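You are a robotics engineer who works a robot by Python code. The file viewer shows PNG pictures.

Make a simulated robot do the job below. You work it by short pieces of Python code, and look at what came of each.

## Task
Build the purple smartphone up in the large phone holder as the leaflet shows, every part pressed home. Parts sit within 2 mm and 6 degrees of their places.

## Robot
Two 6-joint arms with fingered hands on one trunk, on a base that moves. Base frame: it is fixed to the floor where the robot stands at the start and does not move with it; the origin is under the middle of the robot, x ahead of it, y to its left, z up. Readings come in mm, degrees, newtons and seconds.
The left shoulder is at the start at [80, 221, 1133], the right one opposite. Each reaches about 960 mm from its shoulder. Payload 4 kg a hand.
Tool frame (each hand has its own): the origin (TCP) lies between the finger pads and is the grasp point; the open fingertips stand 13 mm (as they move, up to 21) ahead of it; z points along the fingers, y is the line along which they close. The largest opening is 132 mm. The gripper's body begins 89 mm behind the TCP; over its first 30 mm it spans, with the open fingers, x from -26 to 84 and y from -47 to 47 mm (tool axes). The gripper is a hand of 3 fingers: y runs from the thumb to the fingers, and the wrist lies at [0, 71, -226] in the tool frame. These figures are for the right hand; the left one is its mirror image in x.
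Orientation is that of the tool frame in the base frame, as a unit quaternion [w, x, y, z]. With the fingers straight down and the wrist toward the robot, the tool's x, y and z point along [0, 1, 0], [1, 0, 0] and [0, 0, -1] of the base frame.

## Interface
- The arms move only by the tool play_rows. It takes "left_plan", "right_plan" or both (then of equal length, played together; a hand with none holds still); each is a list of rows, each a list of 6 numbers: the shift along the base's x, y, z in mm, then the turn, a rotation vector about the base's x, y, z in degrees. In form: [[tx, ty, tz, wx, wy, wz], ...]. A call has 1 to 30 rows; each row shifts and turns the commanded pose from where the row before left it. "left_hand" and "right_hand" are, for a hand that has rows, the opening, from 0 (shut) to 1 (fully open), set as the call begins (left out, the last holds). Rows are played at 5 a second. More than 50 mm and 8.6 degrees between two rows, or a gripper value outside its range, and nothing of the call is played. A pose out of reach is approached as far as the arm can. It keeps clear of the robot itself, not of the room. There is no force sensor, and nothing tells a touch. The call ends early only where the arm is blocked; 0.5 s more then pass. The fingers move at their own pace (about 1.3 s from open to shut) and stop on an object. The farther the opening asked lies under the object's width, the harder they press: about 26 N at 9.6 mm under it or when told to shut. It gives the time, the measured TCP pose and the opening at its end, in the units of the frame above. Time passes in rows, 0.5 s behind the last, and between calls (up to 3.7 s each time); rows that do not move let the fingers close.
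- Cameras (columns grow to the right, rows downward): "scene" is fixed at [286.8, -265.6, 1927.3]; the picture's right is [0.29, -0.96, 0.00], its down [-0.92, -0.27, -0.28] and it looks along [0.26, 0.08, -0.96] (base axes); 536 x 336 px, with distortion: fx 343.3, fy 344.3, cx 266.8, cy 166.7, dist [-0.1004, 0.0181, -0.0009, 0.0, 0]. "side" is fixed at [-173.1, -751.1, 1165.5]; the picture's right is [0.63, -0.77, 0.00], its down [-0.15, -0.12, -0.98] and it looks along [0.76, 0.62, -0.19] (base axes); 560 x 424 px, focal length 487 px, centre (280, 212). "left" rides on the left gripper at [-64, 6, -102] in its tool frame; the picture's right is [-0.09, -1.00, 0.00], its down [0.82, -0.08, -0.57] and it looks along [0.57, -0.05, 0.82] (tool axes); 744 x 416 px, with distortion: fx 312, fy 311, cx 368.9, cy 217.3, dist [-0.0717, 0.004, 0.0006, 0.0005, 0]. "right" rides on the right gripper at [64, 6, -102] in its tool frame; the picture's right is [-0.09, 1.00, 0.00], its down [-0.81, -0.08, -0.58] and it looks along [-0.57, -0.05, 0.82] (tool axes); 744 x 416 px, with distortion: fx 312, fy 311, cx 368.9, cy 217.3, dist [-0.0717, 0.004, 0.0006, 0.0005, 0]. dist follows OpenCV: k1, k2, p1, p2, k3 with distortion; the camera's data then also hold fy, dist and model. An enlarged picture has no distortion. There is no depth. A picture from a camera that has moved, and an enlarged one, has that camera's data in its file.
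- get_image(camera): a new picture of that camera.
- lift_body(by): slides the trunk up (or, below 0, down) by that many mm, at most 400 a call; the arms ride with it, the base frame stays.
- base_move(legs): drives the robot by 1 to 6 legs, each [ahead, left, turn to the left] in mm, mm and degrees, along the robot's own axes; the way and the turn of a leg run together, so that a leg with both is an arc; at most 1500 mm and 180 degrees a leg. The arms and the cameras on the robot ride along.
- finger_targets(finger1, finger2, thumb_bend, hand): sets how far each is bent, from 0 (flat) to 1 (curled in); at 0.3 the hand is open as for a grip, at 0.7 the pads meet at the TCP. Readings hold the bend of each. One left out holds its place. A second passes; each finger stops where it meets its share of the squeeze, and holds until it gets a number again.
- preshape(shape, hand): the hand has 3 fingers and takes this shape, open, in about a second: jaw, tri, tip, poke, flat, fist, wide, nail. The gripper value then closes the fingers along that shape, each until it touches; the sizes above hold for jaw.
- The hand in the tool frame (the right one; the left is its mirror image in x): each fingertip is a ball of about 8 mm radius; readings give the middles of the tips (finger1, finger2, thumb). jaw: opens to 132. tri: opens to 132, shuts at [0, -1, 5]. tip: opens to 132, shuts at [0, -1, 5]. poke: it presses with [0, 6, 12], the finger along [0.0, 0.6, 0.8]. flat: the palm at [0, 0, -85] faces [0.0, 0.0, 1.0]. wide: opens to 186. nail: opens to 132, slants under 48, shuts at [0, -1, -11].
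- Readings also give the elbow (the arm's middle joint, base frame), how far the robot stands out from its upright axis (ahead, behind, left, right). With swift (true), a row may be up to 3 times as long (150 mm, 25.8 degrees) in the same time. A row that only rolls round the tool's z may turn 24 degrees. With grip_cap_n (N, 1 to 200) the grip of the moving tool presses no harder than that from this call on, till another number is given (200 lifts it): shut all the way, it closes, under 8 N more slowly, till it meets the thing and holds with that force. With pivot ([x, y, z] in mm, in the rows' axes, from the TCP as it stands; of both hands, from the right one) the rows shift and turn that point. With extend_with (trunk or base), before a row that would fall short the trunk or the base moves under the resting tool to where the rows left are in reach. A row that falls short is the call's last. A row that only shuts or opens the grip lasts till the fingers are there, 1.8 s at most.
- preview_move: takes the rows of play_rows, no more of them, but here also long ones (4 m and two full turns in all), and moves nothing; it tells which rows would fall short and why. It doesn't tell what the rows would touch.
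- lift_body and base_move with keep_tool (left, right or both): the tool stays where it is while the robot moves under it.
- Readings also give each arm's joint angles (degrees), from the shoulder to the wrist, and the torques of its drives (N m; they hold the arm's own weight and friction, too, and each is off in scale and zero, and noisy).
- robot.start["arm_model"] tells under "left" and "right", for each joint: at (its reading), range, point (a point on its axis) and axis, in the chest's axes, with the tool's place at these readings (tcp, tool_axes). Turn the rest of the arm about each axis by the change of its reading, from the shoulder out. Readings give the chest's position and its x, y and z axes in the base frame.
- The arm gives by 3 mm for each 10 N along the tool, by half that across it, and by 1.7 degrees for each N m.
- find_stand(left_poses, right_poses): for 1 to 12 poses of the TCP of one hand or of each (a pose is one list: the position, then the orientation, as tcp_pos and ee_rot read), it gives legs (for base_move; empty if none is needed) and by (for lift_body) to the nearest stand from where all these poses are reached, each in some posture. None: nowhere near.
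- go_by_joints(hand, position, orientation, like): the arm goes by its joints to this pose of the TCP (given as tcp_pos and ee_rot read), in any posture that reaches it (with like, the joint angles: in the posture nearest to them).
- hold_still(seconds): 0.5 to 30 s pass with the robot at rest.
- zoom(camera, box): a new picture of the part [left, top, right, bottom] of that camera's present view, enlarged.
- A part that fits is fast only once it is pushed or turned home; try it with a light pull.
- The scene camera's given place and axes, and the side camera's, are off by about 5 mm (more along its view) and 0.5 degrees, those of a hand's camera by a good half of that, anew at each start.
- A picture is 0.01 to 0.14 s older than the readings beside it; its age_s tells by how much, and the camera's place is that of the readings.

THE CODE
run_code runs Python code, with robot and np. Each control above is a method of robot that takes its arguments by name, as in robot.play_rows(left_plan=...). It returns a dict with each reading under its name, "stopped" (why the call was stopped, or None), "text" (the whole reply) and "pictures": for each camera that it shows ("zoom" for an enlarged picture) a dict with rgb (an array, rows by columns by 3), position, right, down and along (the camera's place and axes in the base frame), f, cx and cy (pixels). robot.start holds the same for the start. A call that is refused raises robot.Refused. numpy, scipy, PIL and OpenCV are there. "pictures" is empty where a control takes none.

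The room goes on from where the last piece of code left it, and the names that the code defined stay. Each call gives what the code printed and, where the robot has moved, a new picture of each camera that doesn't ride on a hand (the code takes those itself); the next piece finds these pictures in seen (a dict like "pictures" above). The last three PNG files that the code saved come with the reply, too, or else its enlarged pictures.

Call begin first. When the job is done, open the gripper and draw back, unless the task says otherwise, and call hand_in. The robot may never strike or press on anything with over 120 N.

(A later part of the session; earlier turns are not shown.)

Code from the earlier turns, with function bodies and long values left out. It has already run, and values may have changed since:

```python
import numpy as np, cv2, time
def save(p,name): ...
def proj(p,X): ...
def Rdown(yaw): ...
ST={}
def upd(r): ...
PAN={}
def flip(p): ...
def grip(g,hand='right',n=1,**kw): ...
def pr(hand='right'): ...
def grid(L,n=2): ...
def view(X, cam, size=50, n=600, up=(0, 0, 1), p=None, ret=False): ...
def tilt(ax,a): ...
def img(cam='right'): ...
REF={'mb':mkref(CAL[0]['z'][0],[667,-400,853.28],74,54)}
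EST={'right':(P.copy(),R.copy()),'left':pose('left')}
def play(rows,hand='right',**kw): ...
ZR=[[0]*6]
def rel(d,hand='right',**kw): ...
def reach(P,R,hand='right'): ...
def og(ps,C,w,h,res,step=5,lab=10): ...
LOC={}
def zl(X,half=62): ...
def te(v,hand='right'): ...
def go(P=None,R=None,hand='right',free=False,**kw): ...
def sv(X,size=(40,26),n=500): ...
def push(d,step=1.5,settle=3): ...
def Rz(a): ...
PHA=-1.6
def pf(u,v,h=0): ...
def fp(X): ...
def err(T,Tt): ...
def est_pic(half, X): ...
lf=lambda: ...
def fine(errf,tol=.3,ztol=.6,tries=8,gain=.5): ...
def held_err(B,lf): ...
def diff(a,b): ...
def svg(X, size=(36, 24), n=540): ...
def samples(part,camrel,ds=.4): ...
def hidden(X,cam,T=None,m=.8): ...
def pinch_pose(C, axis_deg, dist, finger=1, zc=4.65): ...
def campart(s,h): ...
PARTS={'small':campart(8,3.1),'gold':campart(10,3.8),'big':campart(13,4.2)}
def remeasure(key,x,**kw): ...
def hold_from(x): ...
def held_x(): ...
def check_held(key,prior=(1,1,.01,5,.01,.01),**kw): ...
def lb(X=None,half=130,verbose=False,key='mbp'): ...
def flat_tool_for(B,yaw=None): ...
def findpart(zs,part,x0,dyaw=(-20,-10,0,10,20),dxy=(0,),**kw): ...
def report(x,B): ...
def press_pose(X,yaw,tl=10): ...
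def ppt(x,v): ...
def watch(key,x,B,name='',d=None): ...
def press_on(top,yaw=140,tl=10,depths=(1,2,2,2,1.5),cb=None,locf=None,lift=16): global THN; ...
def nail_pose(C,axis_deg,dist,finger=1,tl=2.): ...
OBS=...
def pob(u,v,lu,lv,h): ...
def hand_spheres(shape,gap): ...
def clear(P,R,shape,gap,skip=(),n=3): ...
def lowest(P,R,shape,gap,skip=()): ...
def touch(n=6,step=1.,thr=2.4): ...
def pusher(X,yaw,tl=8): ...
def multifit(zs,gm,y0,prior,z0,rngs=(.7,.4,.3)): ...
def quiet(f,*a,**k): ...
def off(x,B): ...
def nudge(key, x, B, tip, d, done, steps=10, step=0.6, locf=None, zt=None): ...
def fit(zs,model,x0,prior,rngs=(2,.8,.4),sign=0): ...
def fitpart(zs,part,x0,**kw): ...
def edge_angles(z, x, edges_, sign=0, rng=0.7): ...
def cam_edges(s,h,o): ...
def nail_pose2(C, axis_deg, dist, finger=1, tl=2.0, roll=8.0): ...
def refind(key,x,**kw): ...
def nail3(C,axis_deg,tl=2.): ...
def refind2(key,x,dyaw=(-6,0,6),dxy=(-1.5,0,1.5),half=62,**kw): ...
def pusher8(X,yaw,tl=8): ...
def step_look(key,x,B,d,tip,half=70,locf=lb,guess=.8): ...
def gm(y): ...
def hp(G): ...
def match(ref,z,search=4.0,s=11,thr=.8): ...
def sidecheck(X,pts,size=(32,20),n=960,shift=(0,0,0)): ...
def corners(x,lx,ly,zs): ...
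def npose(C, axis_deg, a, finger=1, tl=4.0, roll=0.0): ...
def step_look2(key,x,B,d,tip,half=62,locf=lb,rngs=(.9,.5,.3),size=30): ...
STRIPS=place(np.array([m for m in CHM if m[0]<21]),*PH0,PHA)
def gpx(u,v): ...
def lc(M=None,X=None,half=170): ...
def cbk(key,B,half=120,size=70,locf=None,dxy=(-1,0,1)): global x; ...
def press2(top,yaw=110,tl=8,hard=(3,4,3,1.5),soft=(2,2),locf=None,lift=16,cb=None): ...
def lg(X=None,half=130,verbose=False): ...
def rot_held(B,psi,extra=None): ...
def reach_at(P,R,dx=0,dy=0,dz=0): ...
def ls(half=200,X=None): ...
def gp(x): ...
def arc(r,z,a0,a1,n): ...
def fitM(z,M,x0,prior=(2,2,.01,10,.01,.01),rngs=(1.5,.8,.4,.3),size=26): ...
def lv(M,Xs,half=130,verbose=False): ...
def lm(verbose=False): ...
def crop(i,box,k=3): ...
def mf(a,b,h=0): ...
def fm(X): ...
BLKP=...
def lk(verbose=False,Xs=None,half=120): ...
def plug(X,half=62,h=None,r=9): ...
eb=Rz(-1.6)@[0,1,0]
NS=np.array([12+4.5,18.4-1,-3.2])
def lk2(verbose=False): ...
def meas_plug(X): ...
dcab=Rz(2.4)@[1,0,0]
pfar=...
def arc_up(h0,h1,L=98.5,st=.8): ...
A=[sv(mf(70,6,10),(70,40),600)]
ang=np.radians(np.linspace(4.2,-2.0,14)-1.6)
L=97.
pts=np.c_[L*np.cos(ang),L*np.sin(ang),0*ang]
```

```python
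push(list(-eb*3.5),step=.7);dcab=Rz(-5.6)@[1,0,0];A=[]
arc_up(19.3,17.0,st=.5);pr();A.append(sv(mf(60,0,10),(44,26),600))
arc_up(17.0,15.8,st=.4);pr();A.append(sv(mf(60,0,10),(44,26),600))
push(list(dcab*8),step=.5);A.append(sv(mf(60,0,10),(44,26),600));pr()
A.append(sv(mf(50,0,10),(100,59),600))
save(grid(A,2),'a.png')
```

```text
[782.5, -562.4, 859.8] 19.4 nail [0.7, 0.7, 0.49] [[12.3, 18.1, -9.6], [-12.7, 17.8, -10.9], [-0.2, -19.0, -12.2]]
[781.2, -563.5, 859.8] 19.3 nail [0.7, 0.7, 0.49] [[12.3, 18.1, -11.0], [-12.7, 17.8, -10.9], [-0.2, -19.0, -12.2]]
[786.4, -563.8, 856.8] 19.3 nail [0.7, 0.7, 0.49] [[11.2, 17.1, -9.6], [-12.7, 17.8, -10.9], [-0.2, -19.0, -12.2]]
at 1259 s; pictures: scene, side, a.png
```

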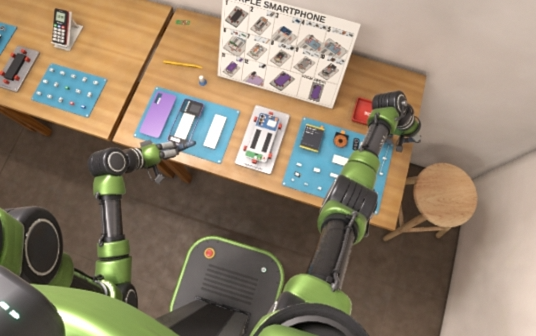

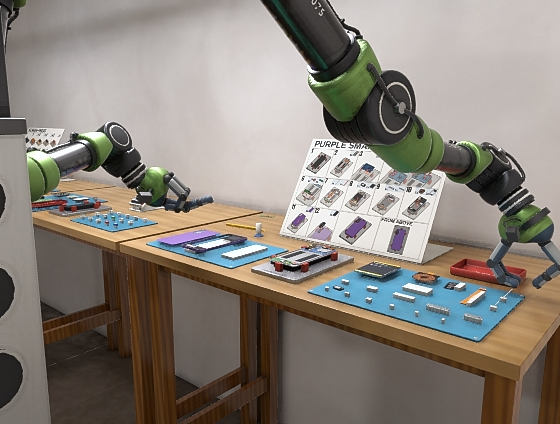

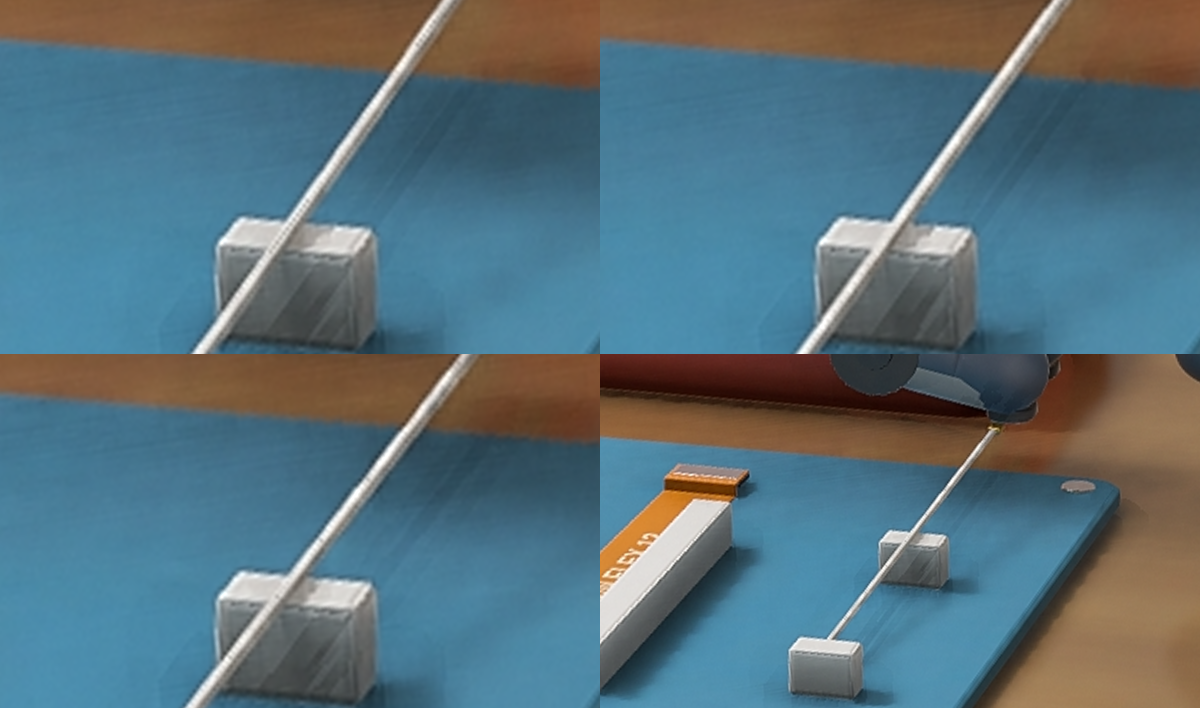

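```python
push(list(dcab*4),step=1);rel([0,0,16],step=4);upd(robot.preshape(shape='jaw',hand='right'));grip(.4)
go([722,-541,895],Rdown(86),step=12);lk(True)
zs=[zl(mf(8,3,1),62),zl(mf(54,0,8),62),zl(mf(98,-3,15),62)]
save(grid([flip(z) for z in zs],3),'a.png');save(sv(mf(50,0,10),(80,50),900),'b.png')
```

```text
loc_edges [-0.4   0.76 -0.31  0.01  0.    0.  ] (113, 181, 0.065)
at 1267 s; pictures: scene, side, b.png
```

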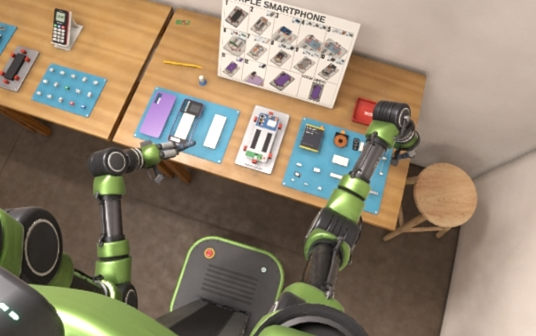

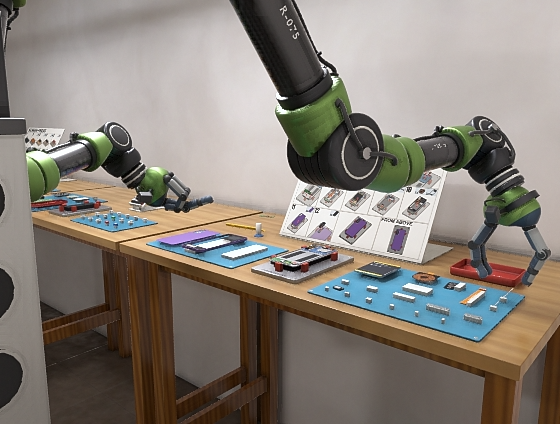

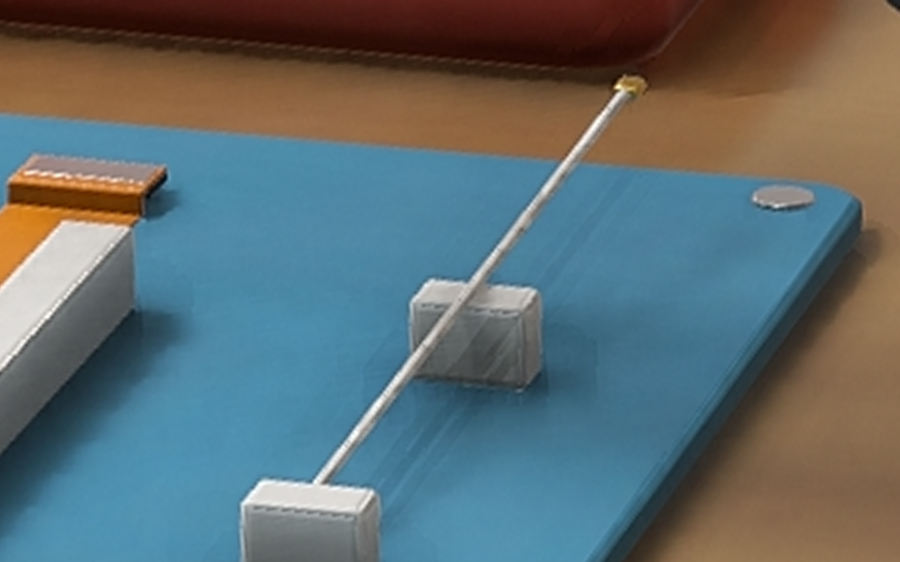

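```python
import linecache
lk(True)
zs=[zl(mf(8,3,1),62),zl(mf(54,0,8),62),zl(mf(98,-3,15),62)]
save(np.vstack([flip(z) for z in zs]),'a.png');save(sv(mf(50,0,10),(120,60),1000),'b.png')
print(PAN[7].shape if hasattr(PAN[7],'shape') else type(PAN[7]))
print(PARTS.keys());print(PARTS['coax'].keys())
save(flip(img()),'c.png')
```

```text
loc_edges [-0. -0. -0.  0.  0.  0.] (114, 181, 0.066)
(863, 863, 3)
dict_keys(['small', 'gold', 'big', 'goldh', 'bigh', 'shield', 'front', 'fronth', 'ear', 'earo', 'gb', 'mot', 'coax'])
dict_keys(['h', 'boxes'])
at 1267 s; pictures: a.png, b.png, c.png
```

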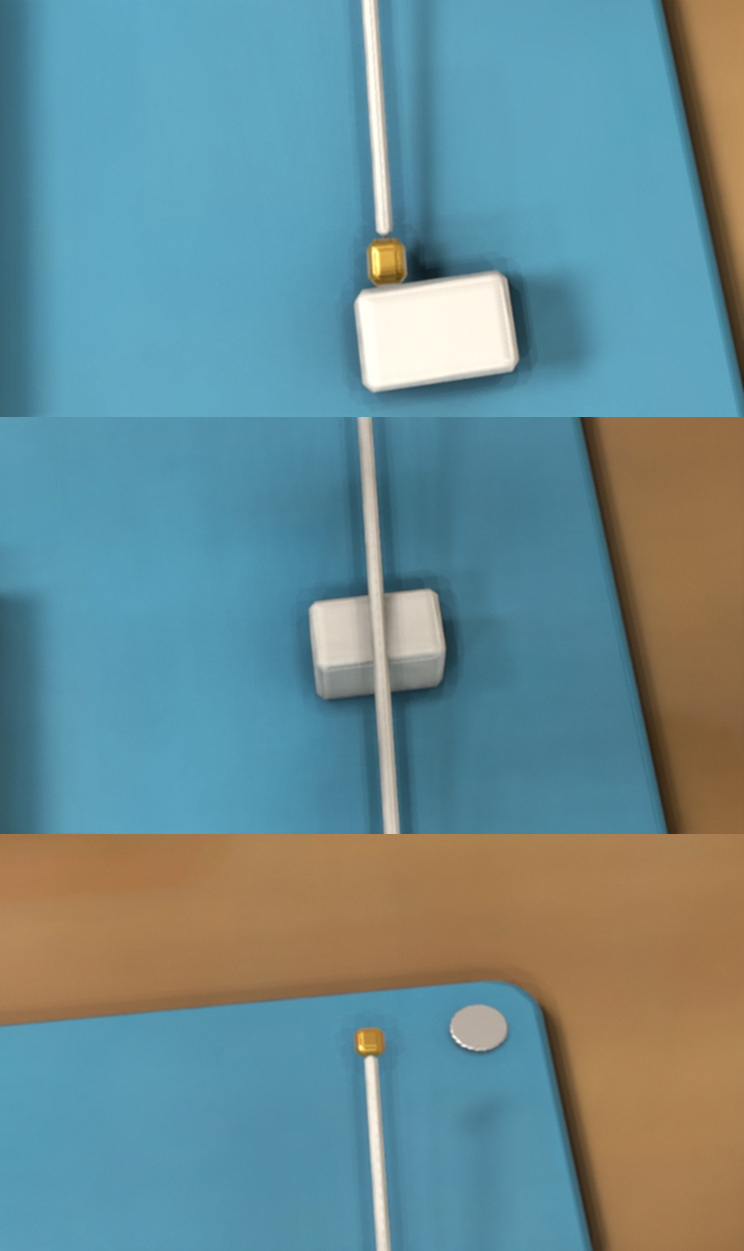

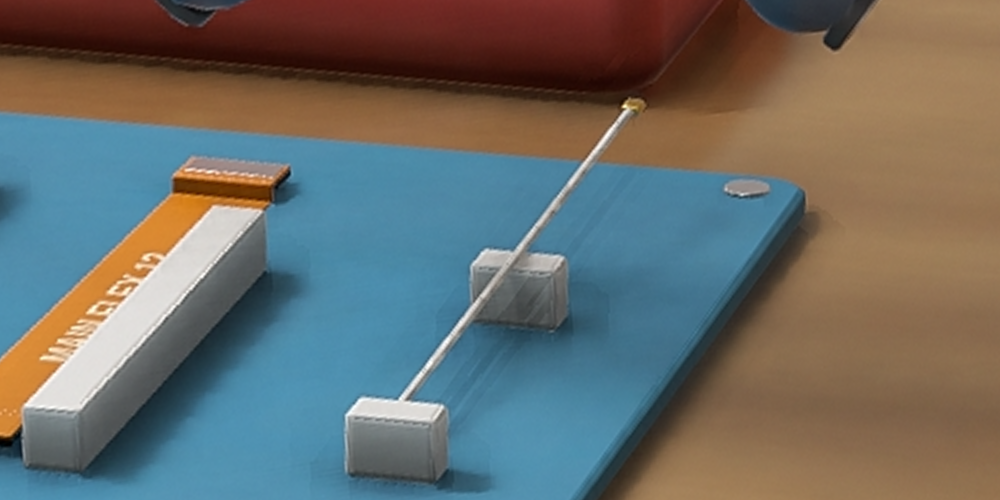

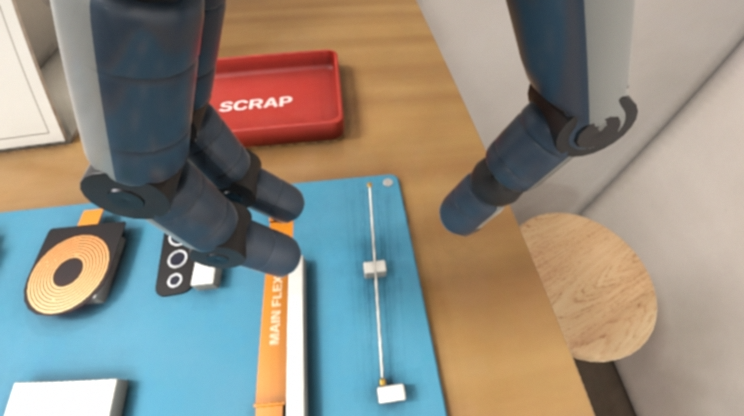

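```python
Xl=plug(mf(4.4,3.5,1.3));print('low',fm(Xl))
cam=LOC['cam'][0]
for h in (14,15,16,17,18):
    Xh=plug(mf(98.5,-3,h));print(h,fm(Xh),np.linalg.norm(Xh-Xl))
print(BLKP);print(PARTS['coax'])
print(OBS.keys())
grip(0,n=1);pr();save(flip(img()),'a.png');grip(.4);pr()
```

```text
low [4.9  2.64 1.3 ]
14 [106.07  -2.79  14.  ] 102.11111068218611
15 [105.67  -2.8   15.  ] 101.84524273529307
16 [105.3   -2.81  16.  ] 101.61475152225967
17 [104.9   -2.82  17.  ] 101.37037175620745
18 [104.5   -2.83  18.  ] 101.13687167918944
{'boxes': [(np.float64(-0.0015125465914679912), np.float64(-0.003734083060147554), 5.7, 11.2, 0.15, 7.75, 1.2, 'fnlr'), (np.float64(54.20803890654015), np.float64(-0.02284473126015976), 5.7, 11.2, 0.15, 7.75, 1.2, 'fnlr'), (np.float64(27.17439271661693), np.float64(37.7371549661022), np.float64(74.33371292970695), 6.9, 0.15, 7.75, 1.2, 'fnlr')]}
{'h': 1.2, 'boxes': [(0, 0, 92, 1.15, 1.0, 1.0, 1, 'lr'), (47.75, 0, 3, 2.7, 0.6, 0.6, 0.6, 'flr'), (-47.75, 0, 3, 2.7, 0.6, 0.6, 0.6, 'nlr')]}
dict_keys(['p_gold', 'p_small', 'gb', 'brL', 'brS', 'front', 'p_big', 'big', 'p_shield', 'p_spk', 'p_mot', 'ear', 'p_mb', 'shield', 'spk', 'mot', 'board', 'wallL', 'wallR', 'wallT', 'wallB', 'floor', 'cl1', 'cl2', 'cl3', 'cl4', 'cl5', 'cl6', 'small', 'gold', 'small_c', 'big_c', 'gold_c', 'big_l', 'big_l2', 'usb', 'p_front', 'p_ear', 'p_gb', 'mot_c', 'p_lens', 'p_flex', 'p_cx1', 'p_cx2', 'lens', 'flex'])
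[722.3, -539.8, 895.6] 0.0 jaw [0.71, 0.71, 0.7] [[11.8, 6.0, 5.7], [-12.1, 3.8, 4.7], [-0.1, -4.9, 4.4]]
[722.3, -539.8, 895.6] 51.8 jaw [0.54, 0.54, 0.54] [[12.7, 34.3, 5.3], [-12.4, 34.1, 4.8], [0.3, -35.7, 5.5]]
at 1271 s; pictures: scene, side, a.png
```

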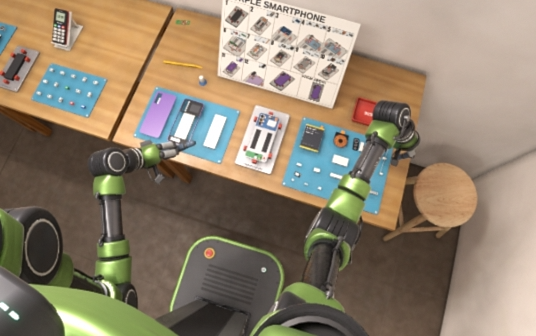

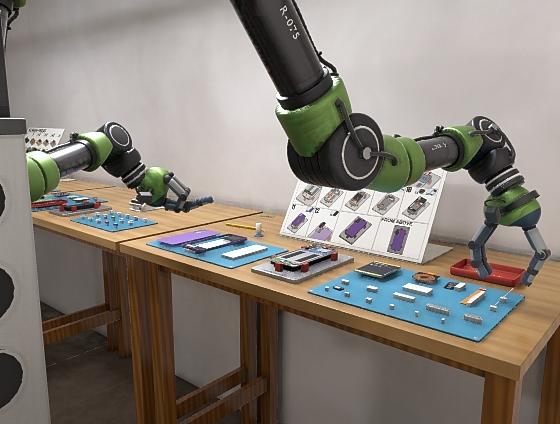

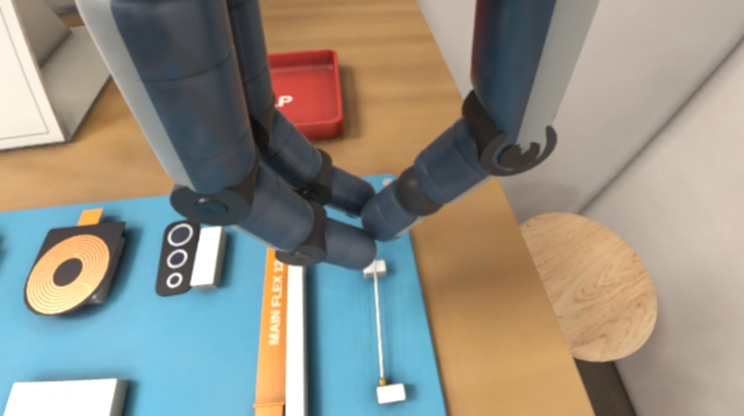

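```python
lk(True)
Xl=plug(mf(4.4,3.5,1.0));print('low',fm(Xl));A=[LOC['plug']]
for h in (14,15,16,17,18):
    Xh=plug(mf(98.5-(h-16)*.4,-3,h),r=3.5);print(h,fm(Xh),np.linalg.norm(Xh-Xl))
A.append(cv2.resize(LOC['plug'],(360,360)))
save(grid(A),'a.png')
z=zl(mf(54,0,8),62);save(og([z],mf(54,0,8.3),24,24,.03,1,5),'b.png')
```

```text
loc_edges [-0.03 -0.03 -0.07  0.    0.    0.  ] (94, 180, 0.065)
low [4.9  2.64 1.  ]
14 [98.91 -2.51 14.  ] 95.04609239088268
15 [98.13 -2.4  15.  ] 94.41320015437745
16 [97.38 -2.36 16.  ] 93.82392138070685
17 [96.65 -2.27 17.  ] 93.26824593632006
18 [95.8 -2.2 18. ] 92.60533616377808
at 1271 s; pictures: a.png, b.png
```

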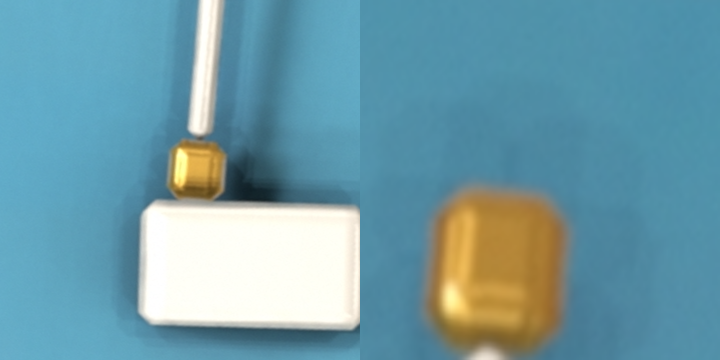

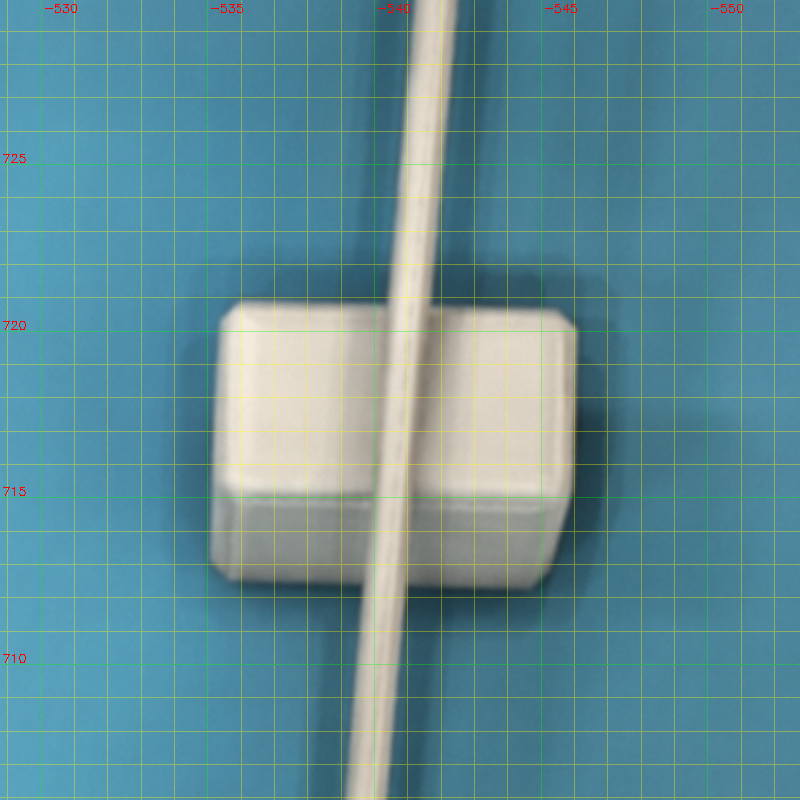

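```python
vp=view(mf(76,0,10),'side',(40,32),1000,ret=True);o=vp['rgb'].copy()
def dot(o,vp,X,c=(0,255,0),r=2):
    for u,v in proj(vp,np.atleast_2d(np.array(X,float))): cv2.circle(o,(int(round(u)),int(round(v))),r,c,-1)
dot(o,vp,[mf(54.2+a*2.85,b*5.6,h) for a in(-1,1) for b in(-1,1) for h in (0,7.9)],r=3)
for a,h in ((99.7,13),(98.9,14),(98.1,15),(97.4,16),(96.6,17)): dot(o,vp,mf(a,-2.4,h),(255,0,0),3)
dot(o,vp,mf(51.4,.2,8.55),(0,0,255),3)
save(o,'a.png')
```

```text
at 1271 s; pictures: a.png
```

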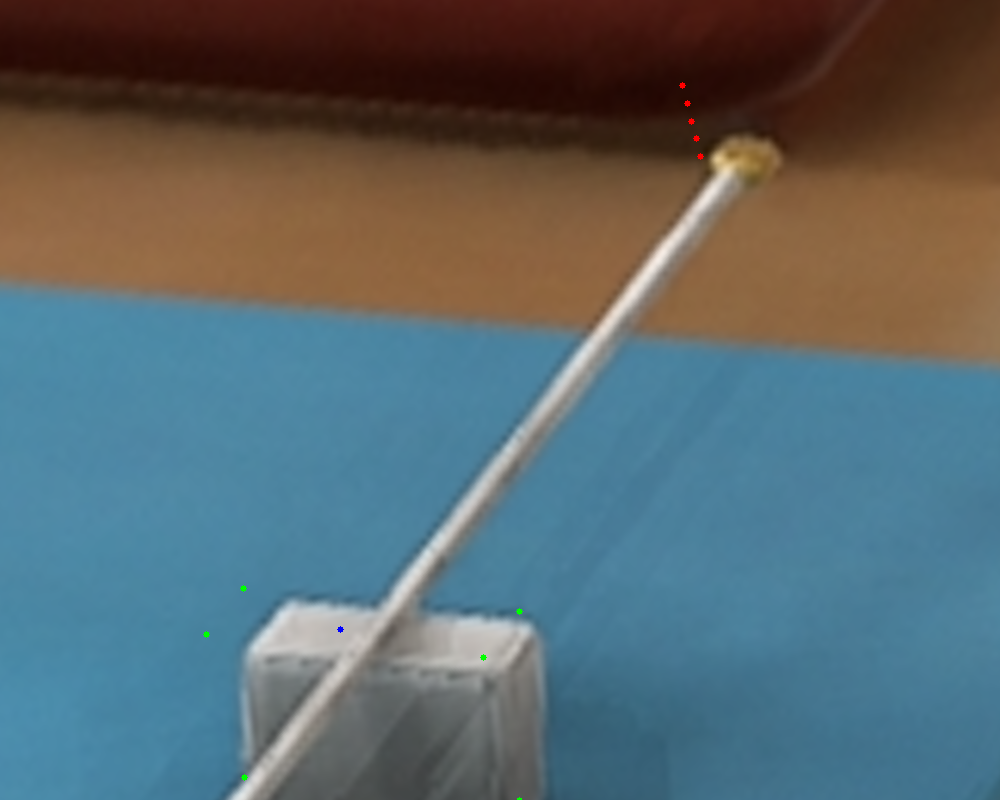

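```python
CL=mf(4.9,2.64,1.2);CH=mf(99.1,-2.6,14.2);dc=(CH-CL)/np.linalg.norm(CH-CL)
yawc=np.degrees(np.arctan2(dc[1],dc[0]));pit=np.degrees(np.arcsin(dc[2]));print(yawc,pit,np.linalg.norm(CH-CL))
Rg=Rdown(yawc+90)@tilt('y',-pit);print(Rg[:,0],dc)
G=CL+dc*77.3;Pg=G-Rg@[0,-.5,4.65];print(fm(G),Pg,reach(Pg,Rg)[0],clear(Pg,Rg,'jaw',16),clear(Pg,Rg,'jaw',2))
for k in ['cl1','cl2','cl3','cl4','cl5','cl6','wallL','board']:
    o=OBS[k];print(k,fp([o[0],o[1],o[5]]),o[2:4])
go(Pg+[0,0,22],Rg,step=8,right_hand=.13);lk(True);pr()
go(Pg+[0,0,10],Rg,step=4);lk(True);pr()
save(flip(zl(te([0,0,8]),100)),'a.png');save(sv(G,(60,44),800),'b.png')
```

```text
-4.783872530396766 7.845452385771182 95.23706001342126
[-0.99  0.08 -0.14] [ 0.99 -0.08  0.14]
[81.36 -1.61 11.75] [ 744.63 -542.6   860.66] 36.380951923888404 [(6.6, 'p_flex', 'f1'), (9.1, 'p_cx1', 'f1'), (15.9, 'flex', 'f1')] [(5.6, 'p_cx1', 'f1'), (10.6, 'p_flex', 'f1'), (20.4, 'flex', 'f1')]
cl1 [55. 42.  3.] (14, 9.5)
cl2 [ 55. -42.   3.] (14, 9.5)
cl3 [-54.  42.   3.] (14, 9.5)
cl4 [-54. -42.   3.] (14, 9.5)
cl5 [87. -0.  3.] (9.5, 14)
cl6 [-87.   0.   3.] (9.5, 14)
wallL [-0.  35.7  2. ] (145, 1.1)
board [55.2  0.   1. ] (49, 69.6)
loc_edges [-0.78 -0.49  1.19  0.    0.01 -0.01] (82, 190, 0.052)
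[743.5, -542.1, 884.3] 19.1 jaw [0.65, 0.65, 0.64] [[11.7, 15.6, 5.4], [-12.0, 16.7, 4.4], [0.3, -16.8, 3.4]]
loc_edges [ 0.05  0.13  0.1   0.    0.   -0.01] (84, 190, 0.052)
[746.0, -542.9, 871.4] 17.7 jaw [0.65, 0.65, 0.64] [[11.8, 16.6, 6.5], [-12.0, 16.7, 4.4], [0.3, -17.7, 5.2]]
at 1274 s; pictures: scene, side, a.png, b.png
```

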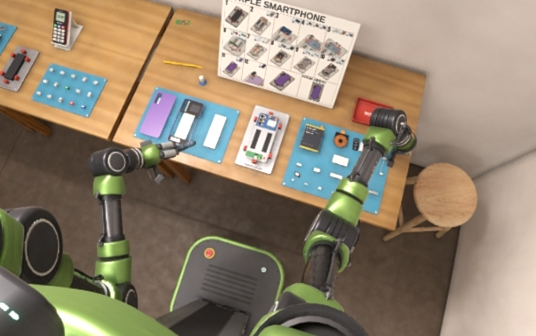

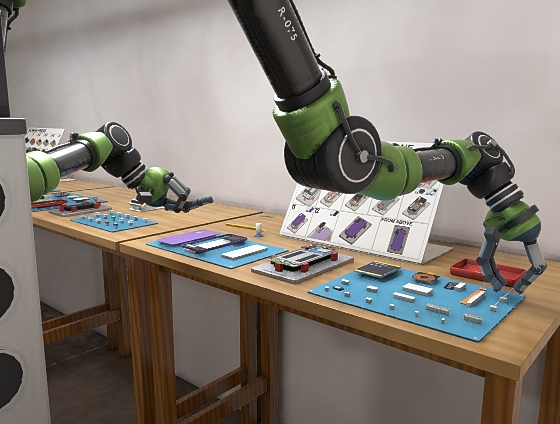

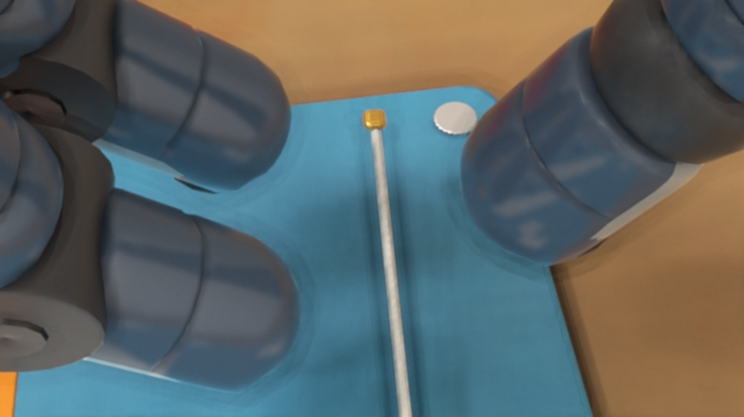

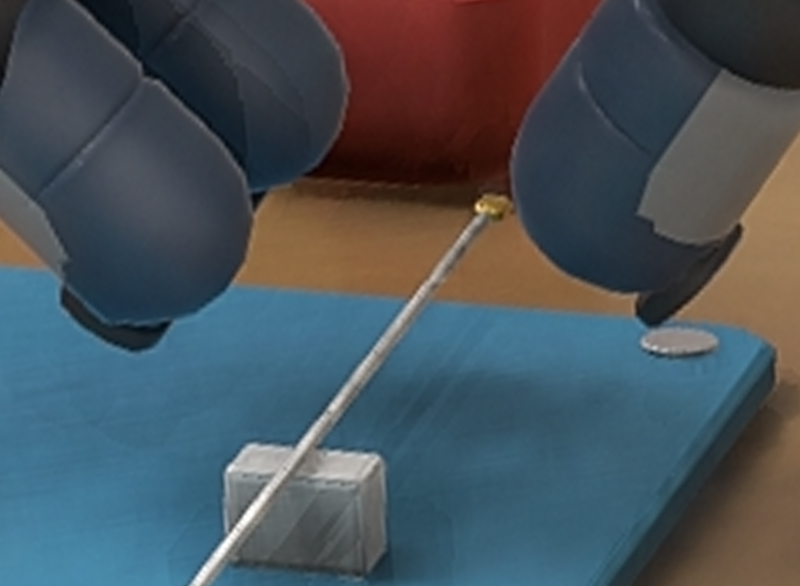

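```python
go(Pg+[0,0,3],Rg,step=3);lk(True)
def errg(): lk();return Pg-EST['right'][0]
push(list(errg()),step=1)
fine(errg,tol=.35,ztol=.35,tries=5,gain=.6)
grip(.05,grip_cap_n=3);pr();lk(True);print(Pg-EST['right'][0])
Xl=plug(mf(4.9,2.64,1.0));print('low',fm(Xl))
save(flip(zl(te([0,0,5]),70)),'a.png');save(sv(G,(50,36),800),'b.png')
```

```text
loc_edges [ 0.35 -0.06 -0.64  0.    0.   -0.  ] (84, 190, 0.054)
  e [-0.01  0.23 -0.15]; ok
[744.8, -541.7, 860.9] 7.7 jaw [0.68, 0.68, 0.67] [[12.1, 11.9, 4.9], [-12.4, 11.2, 5.1], [0.7, -13.0, 3.6]]
loc_edges [-0.27  0.47  0.01  0.01  0.   -0.  ] (81, 190, 0.059)
[ 0.26 -0.24 -0.16]
Traceback (most recent call last):
  File "code241", line 6, in <module>
    Xl=plug(mf(4.9,2.64,1.0));print('low',fm(Xl))
                                          ~~^^^^
  File "code218", line 3, in fm
    def fm(X): return Rz(1.6)@(np.array(X[:3],float)-M0_)
                                        ~^^^^
TypeError: 'NoneType' object is not subscriptable
at 1277 s; pictures: scene, side, 3010_zoom.png, 3011_zoom.png, 3012_zoom.png
```

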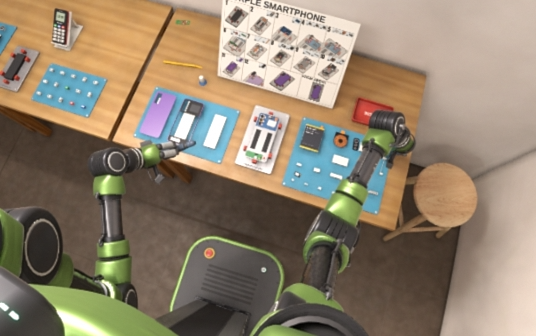

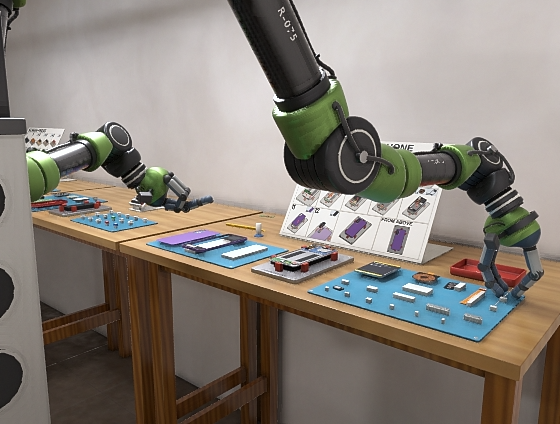

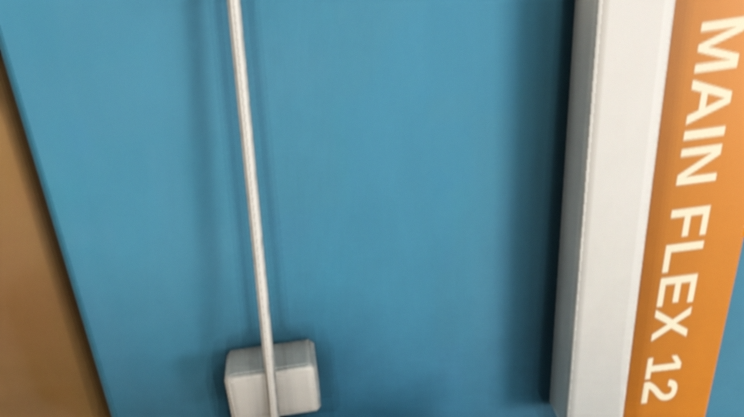

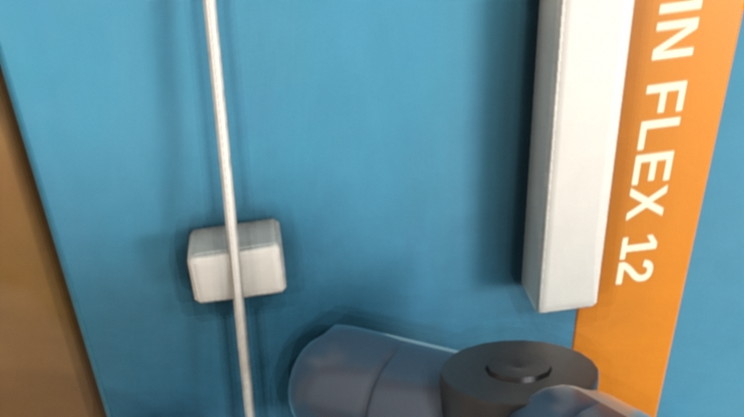

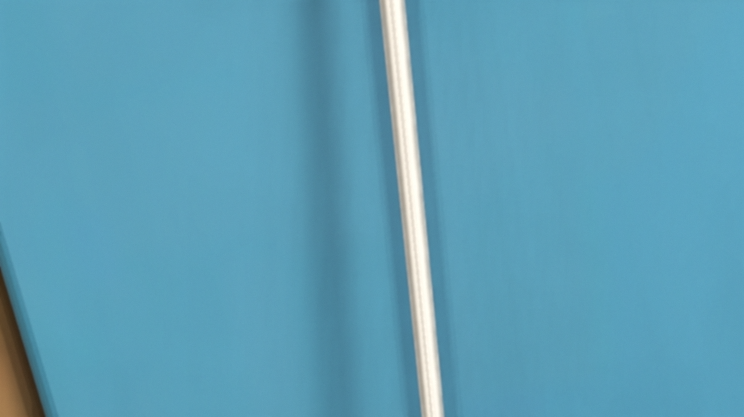

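```python
z=zl(te([0,0,5]),70);o=z['rgb'].copy();dot(o,z,[CL+dc*s for s in np.arange(50,96,3)],(255,0,0));dot(o,z,[te([s,-.5,4.65]) for s in(-12,0,12)],(0,255,0),3)
save(flip(o),'a.png');save(sv(G,(50,36),800),'b.png')
```

```text
Traceback (most recent call last):
  File "code242", line 2, in <module>
    save(flip(o),'a.png');save(sv(G,(50,36),800),'b.png')
         ~~~~^^^
  File "code22", line 3, in flip
    def flip(p): return p['rgb'][::-1,::-1]
                        ~^^^^^^^
IndexError: only integers, slices (`:`), ellipsis (`...`), numpy.newaxis (`None`) and integer or boolean arrays are valid indices
at 1277 s; pictures: 3014_zoom.png
```

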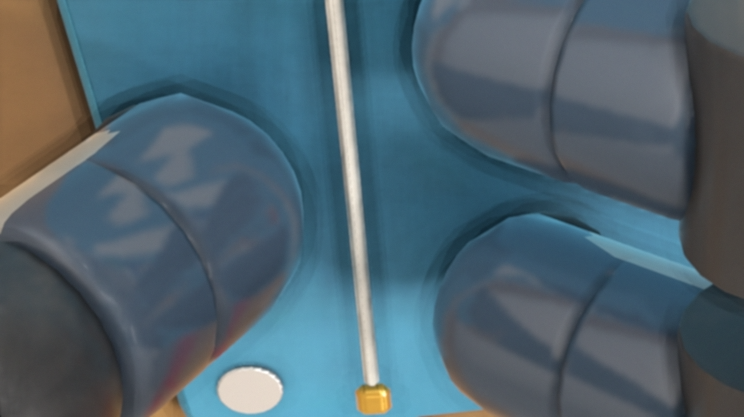

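```python
def fl(o): return o[::-1,::-1]
A=[flip(z)]
grip(0,grip_cap_n=3);pr();lk();A.append(flip(zl(te([0,0,5]),70)))
push(list(dc*1.0+[0,0,2]),step=1,settle=0);push([0,0,6],step=2,settle=2);pr();lk();A.append(flip(zl(te([0,0,5]),70)))
save(np.vstack(A),'a.png');save(sv(mf(50,0,14),(70,44),900),'b.png')
```

```text
[744.9, -541.7, 861.0] 0.1 jaw [0.7, 0.7, 0.7] [[12.2, 7.5, 6.4], [-12.1, 7.0, 5.3], [-0.1, -8.2, 5.4]]
[745.0, -541.9, 868.7] 0.1 jaw [0.7, 0.7, 0.7] [[12.2, 7.5, 6.4], [-12.1, 7.0, 5.3], [-0.1, -8.2, 5.4]]
at 1280 s; pictures: scene, side, a.png, b.png
```

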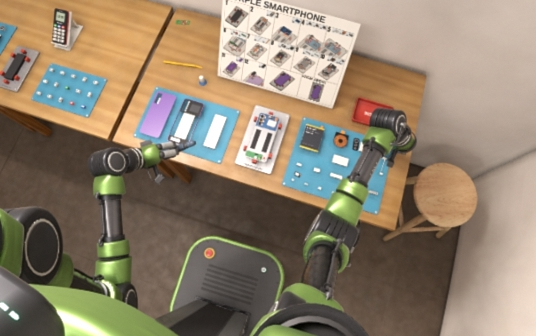

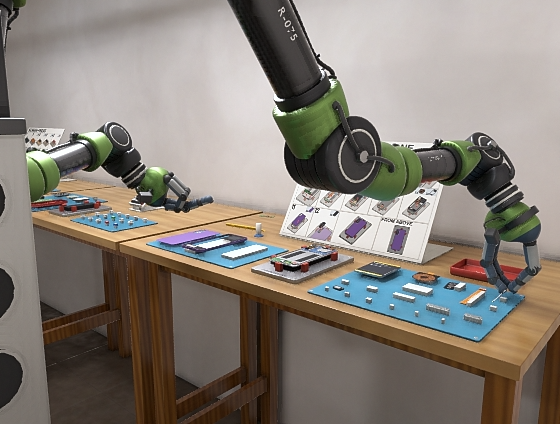

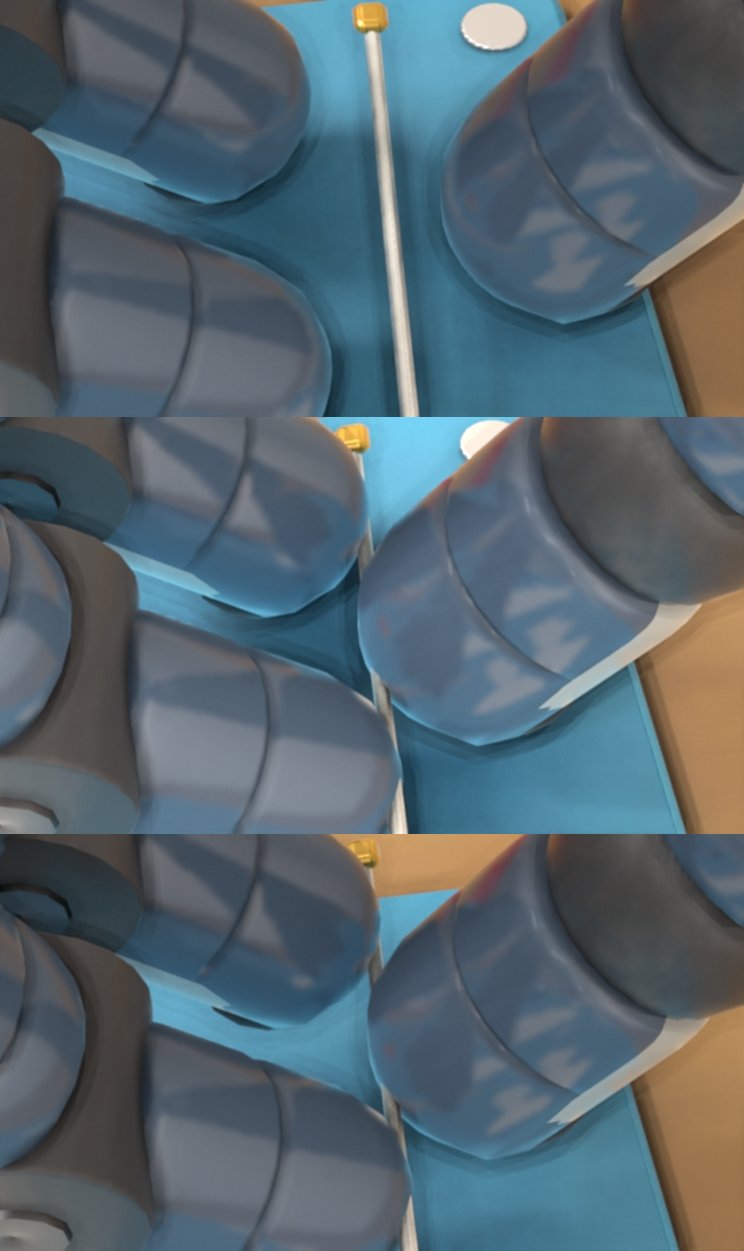

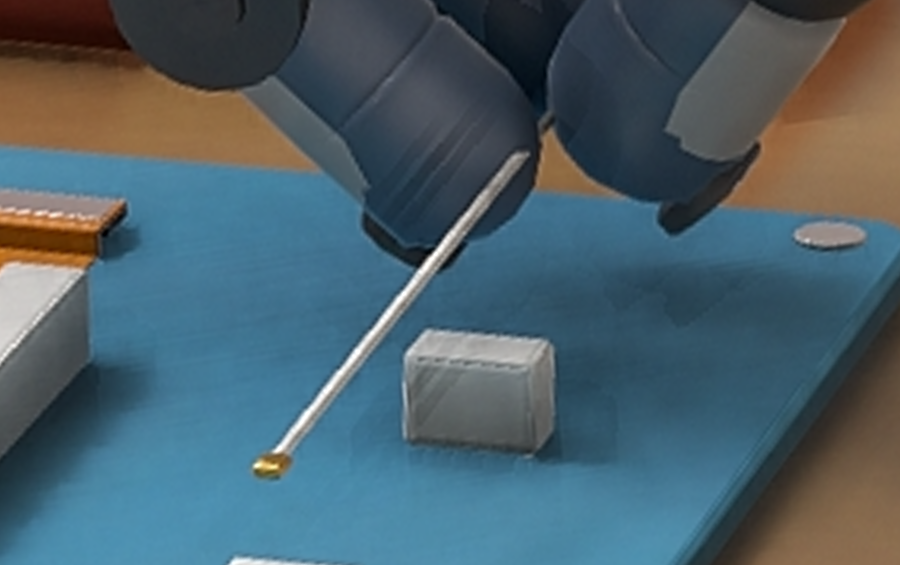

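```python
def coax_pose(ul,vl,hl,vh,pit):
    Lw=pf(ul,vl,hl);yw=PHA+np.degrees(np.arctan2(vh-vl,95.));R=Rdown(yw+90)@tilt('y',-pit)
    return Lw-R@[77.4,-.5,4.9],R
Pt,Rt=coax_pose(-63.2,32,2.2,31,7)
print(Pt,fp(Pt),reach(Pt,Rt)[0],reach(Pt+[0,0,25],Rt)[0],clear(Pt,Rt,'jaw',0),clear(Pt,Rt,'jaw',20))
P0,R0=EST['right']
for t in np.linspace(0,1,6): print(round(reach(P0*(1-t)+Pt*t+[0,0,25],Rt)[0],1),end=' ')
print(REF['gbp']['C'],fp(REF['gbp']['C']),fp(REF['mbp']['C']))
save(PAN[7],'a.png')
```

```text
[ 686.71 -104.18  882.7 ] [13.03 31.7  16.5 ] 6.1013164868112995 2.7292399327701276 [(1.0, 'wallL', 'f1'), (1.1, 'floor', 'thn'), (4.5, 'board', 'f2n')] [(1.1, 'floor', 'thn'), (8.1, 'wallL', 'f1'), (11.8, 'board', 'thn')]
32.9 25.0 17.7 11.2 5.9 2.7 def go(P=None,R=None,hand='right',step=30,astep=6,settle=3,blend=True,**kw):
    P0,R0=EST[hand]
    if R is None: R=R0
    if P is None: P=P0
    P=np.array(P,float);dist=np.linalg.norm(P-P0);w=Rot.from_matrix(R@R0.T).as_rotvec(degrees=True);far=dist>40 or np.linalg.norm(w)>15
    if dist>8 or np.linalg.norm(w)>2:
        for t in ((.33,.66,1) if far else (1,)):
            m,q=reach(P0+(P-P0)*t,Rot.from_rotvec(w*t,degrees=True).as_matrix()@R0,hand)
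            if m<.7: raise Exception('out of reach %s %s %s'%(t,m,q.round(0)))
    r=play(rows_between(P0,R0,P,R,step,astep)+ZR*settle,hand,**kw)
    Pm,Rm=pose(hand);Pe,Re=EST[hand];w=Rot.from_matrix(Rm@Re.T).as_rotvec(degrees=True)
    if blend and far: EST[hand]=(Pe+.3*(Pm-Pe),Rot.from_rotvec(.6*w,degrees=True).as_matrix()@Re)
    if np.linalg.norm(Pm-Pe)>3 or np.linalg.norm(w)>1:
        print('off by',Pm-Pe,w,ST[hand+'_joint angles'])
        if blend and np.linalg.norm(Pm-Pe)>5: EST[hand]=(Pm,Rm)
    return r

[ 603.14 -126.11  867.15] [-69.89   7.44   0.95] [52.25  1.62  1.  ]
at 1280 s; pictures: a.png
```

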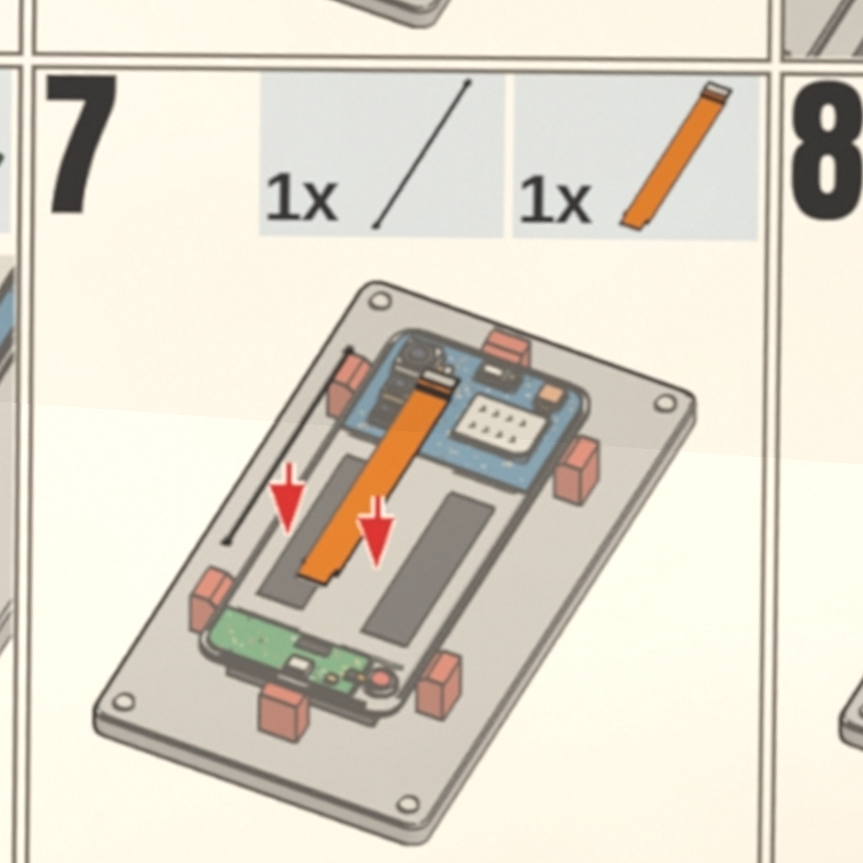

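```python
rel([0,0,30],step=15,settle=0)
go(Pt+[0,0,17],Rt,step=32,settle=2);pr()
try: lm(True)
except Exception as e: print(e)
print(fp(EST['right'][0]))
save(flip(LOC['p']),'a.png');save(flip(zl(te([0,0,5]),90)),'b.png');save(sv(pf(-20,30,15),(110,70),1000),'c.png')
```

```text
[688.3, -103.2, 899.9] 0.1 jaw [0.7, 0.7, 0.7] [[12.2, 7.5, 6.4], [-12.1, 7.0, 5.3], [-0.1, -8.2, 5.4]]
loc_edges [ 1.81  0.9  -0.34 -0.   -0.02 -0.06] (152, 160, 0.022)
[15.3  32.88 33.24]
at 1285 s; pictures: scene, side, a.png, b.png, c.png
```

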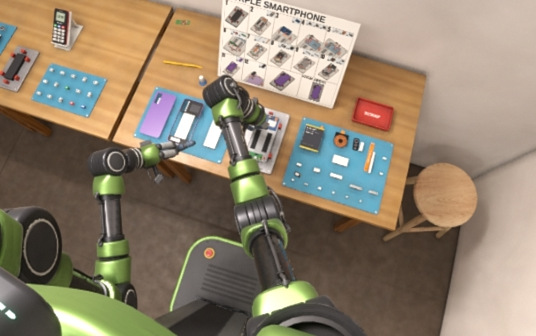

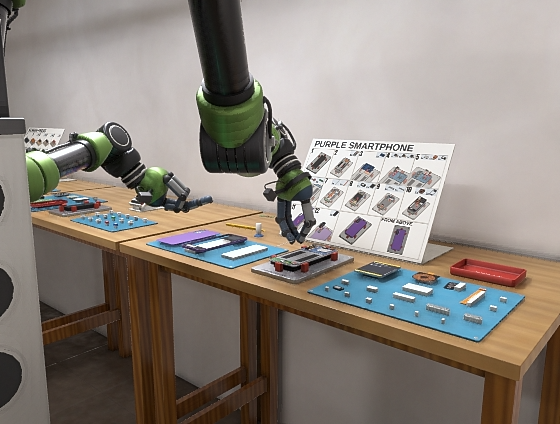

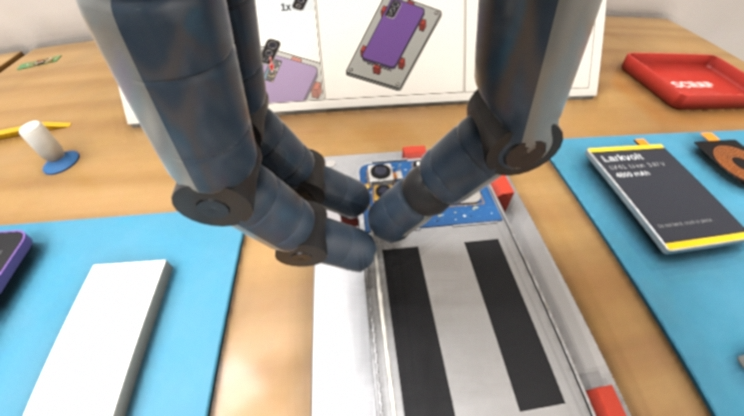

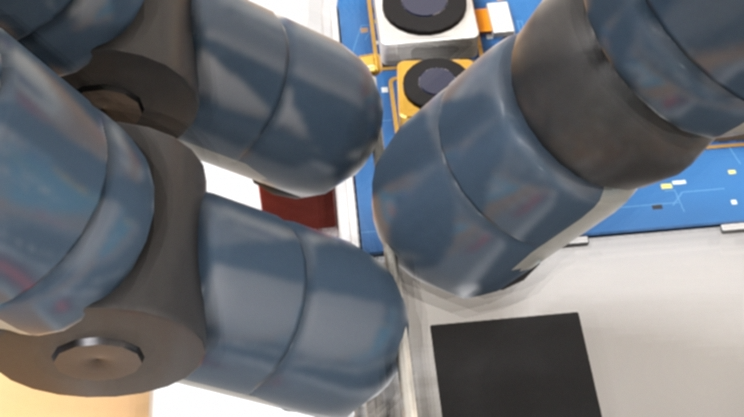

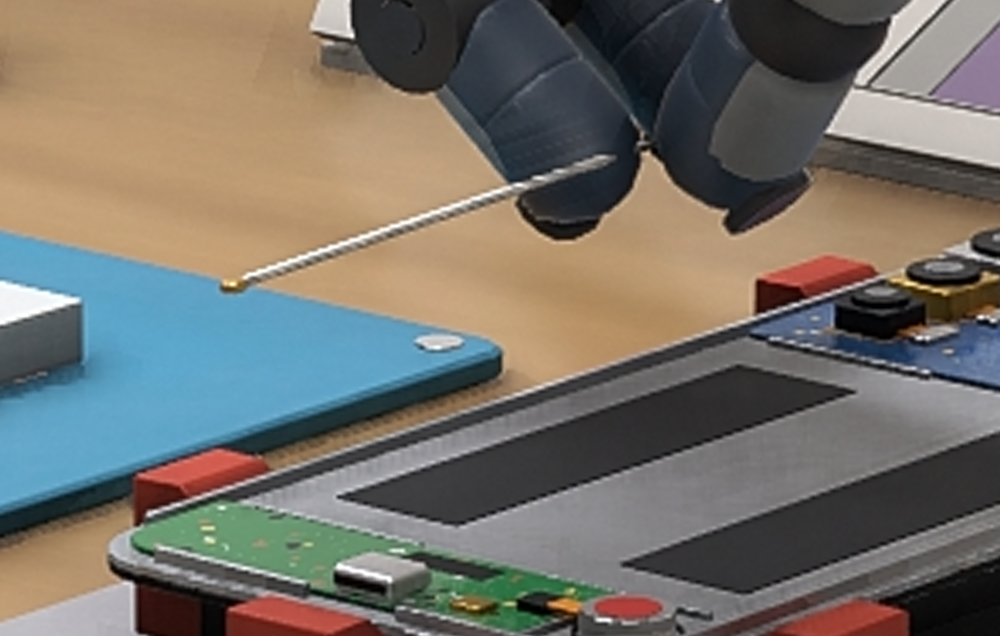

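```python
Lp=te([77.4,-.5,4.9]);print(fp(Lp))
vp=view(pf(-62,25,10),'side',(44,36),1000,ret=True);o=vp['rgb'].copy()
dot(o,vp,[te([s,-.5,4.9]) for s in (77.4,70,60,50)],(255,0,0),3)
dot(o,vp,[pf(-54+a*7,42+b*4.75,3) for a in(-1,1) for b in(-1,1)],(0,255,0),3)
dot(o,vp,[pf(-75+a*4,b*4.5,4.2) for a in(-1,1) for b in(-1,1)],(0,255,0),3)
dot(o,vp,STRIPS[:,:3],(0,255,255),1)
save(o,'a.png')
z=zl(te([40,-.5,4.9]),110);o=z['rgb'].copy();dot(o,z,[te([s,-.5,4.9]) for s in np.arange(15,70,3)],(255,0,0),2);save(fl(o),'b.png')
z=zl(te([-17.9,-.5,4.9]),62);save(cv2.resize(fl(z['rgb'])[108:308,272:472],None,fx=3,fy=3,interpolation=cv2.INTER_CUBIC),'c.png')
```

```text
[-60.91  33.05  18.83]
at 1285 s; pictures: a.png, b.png, c.png
```

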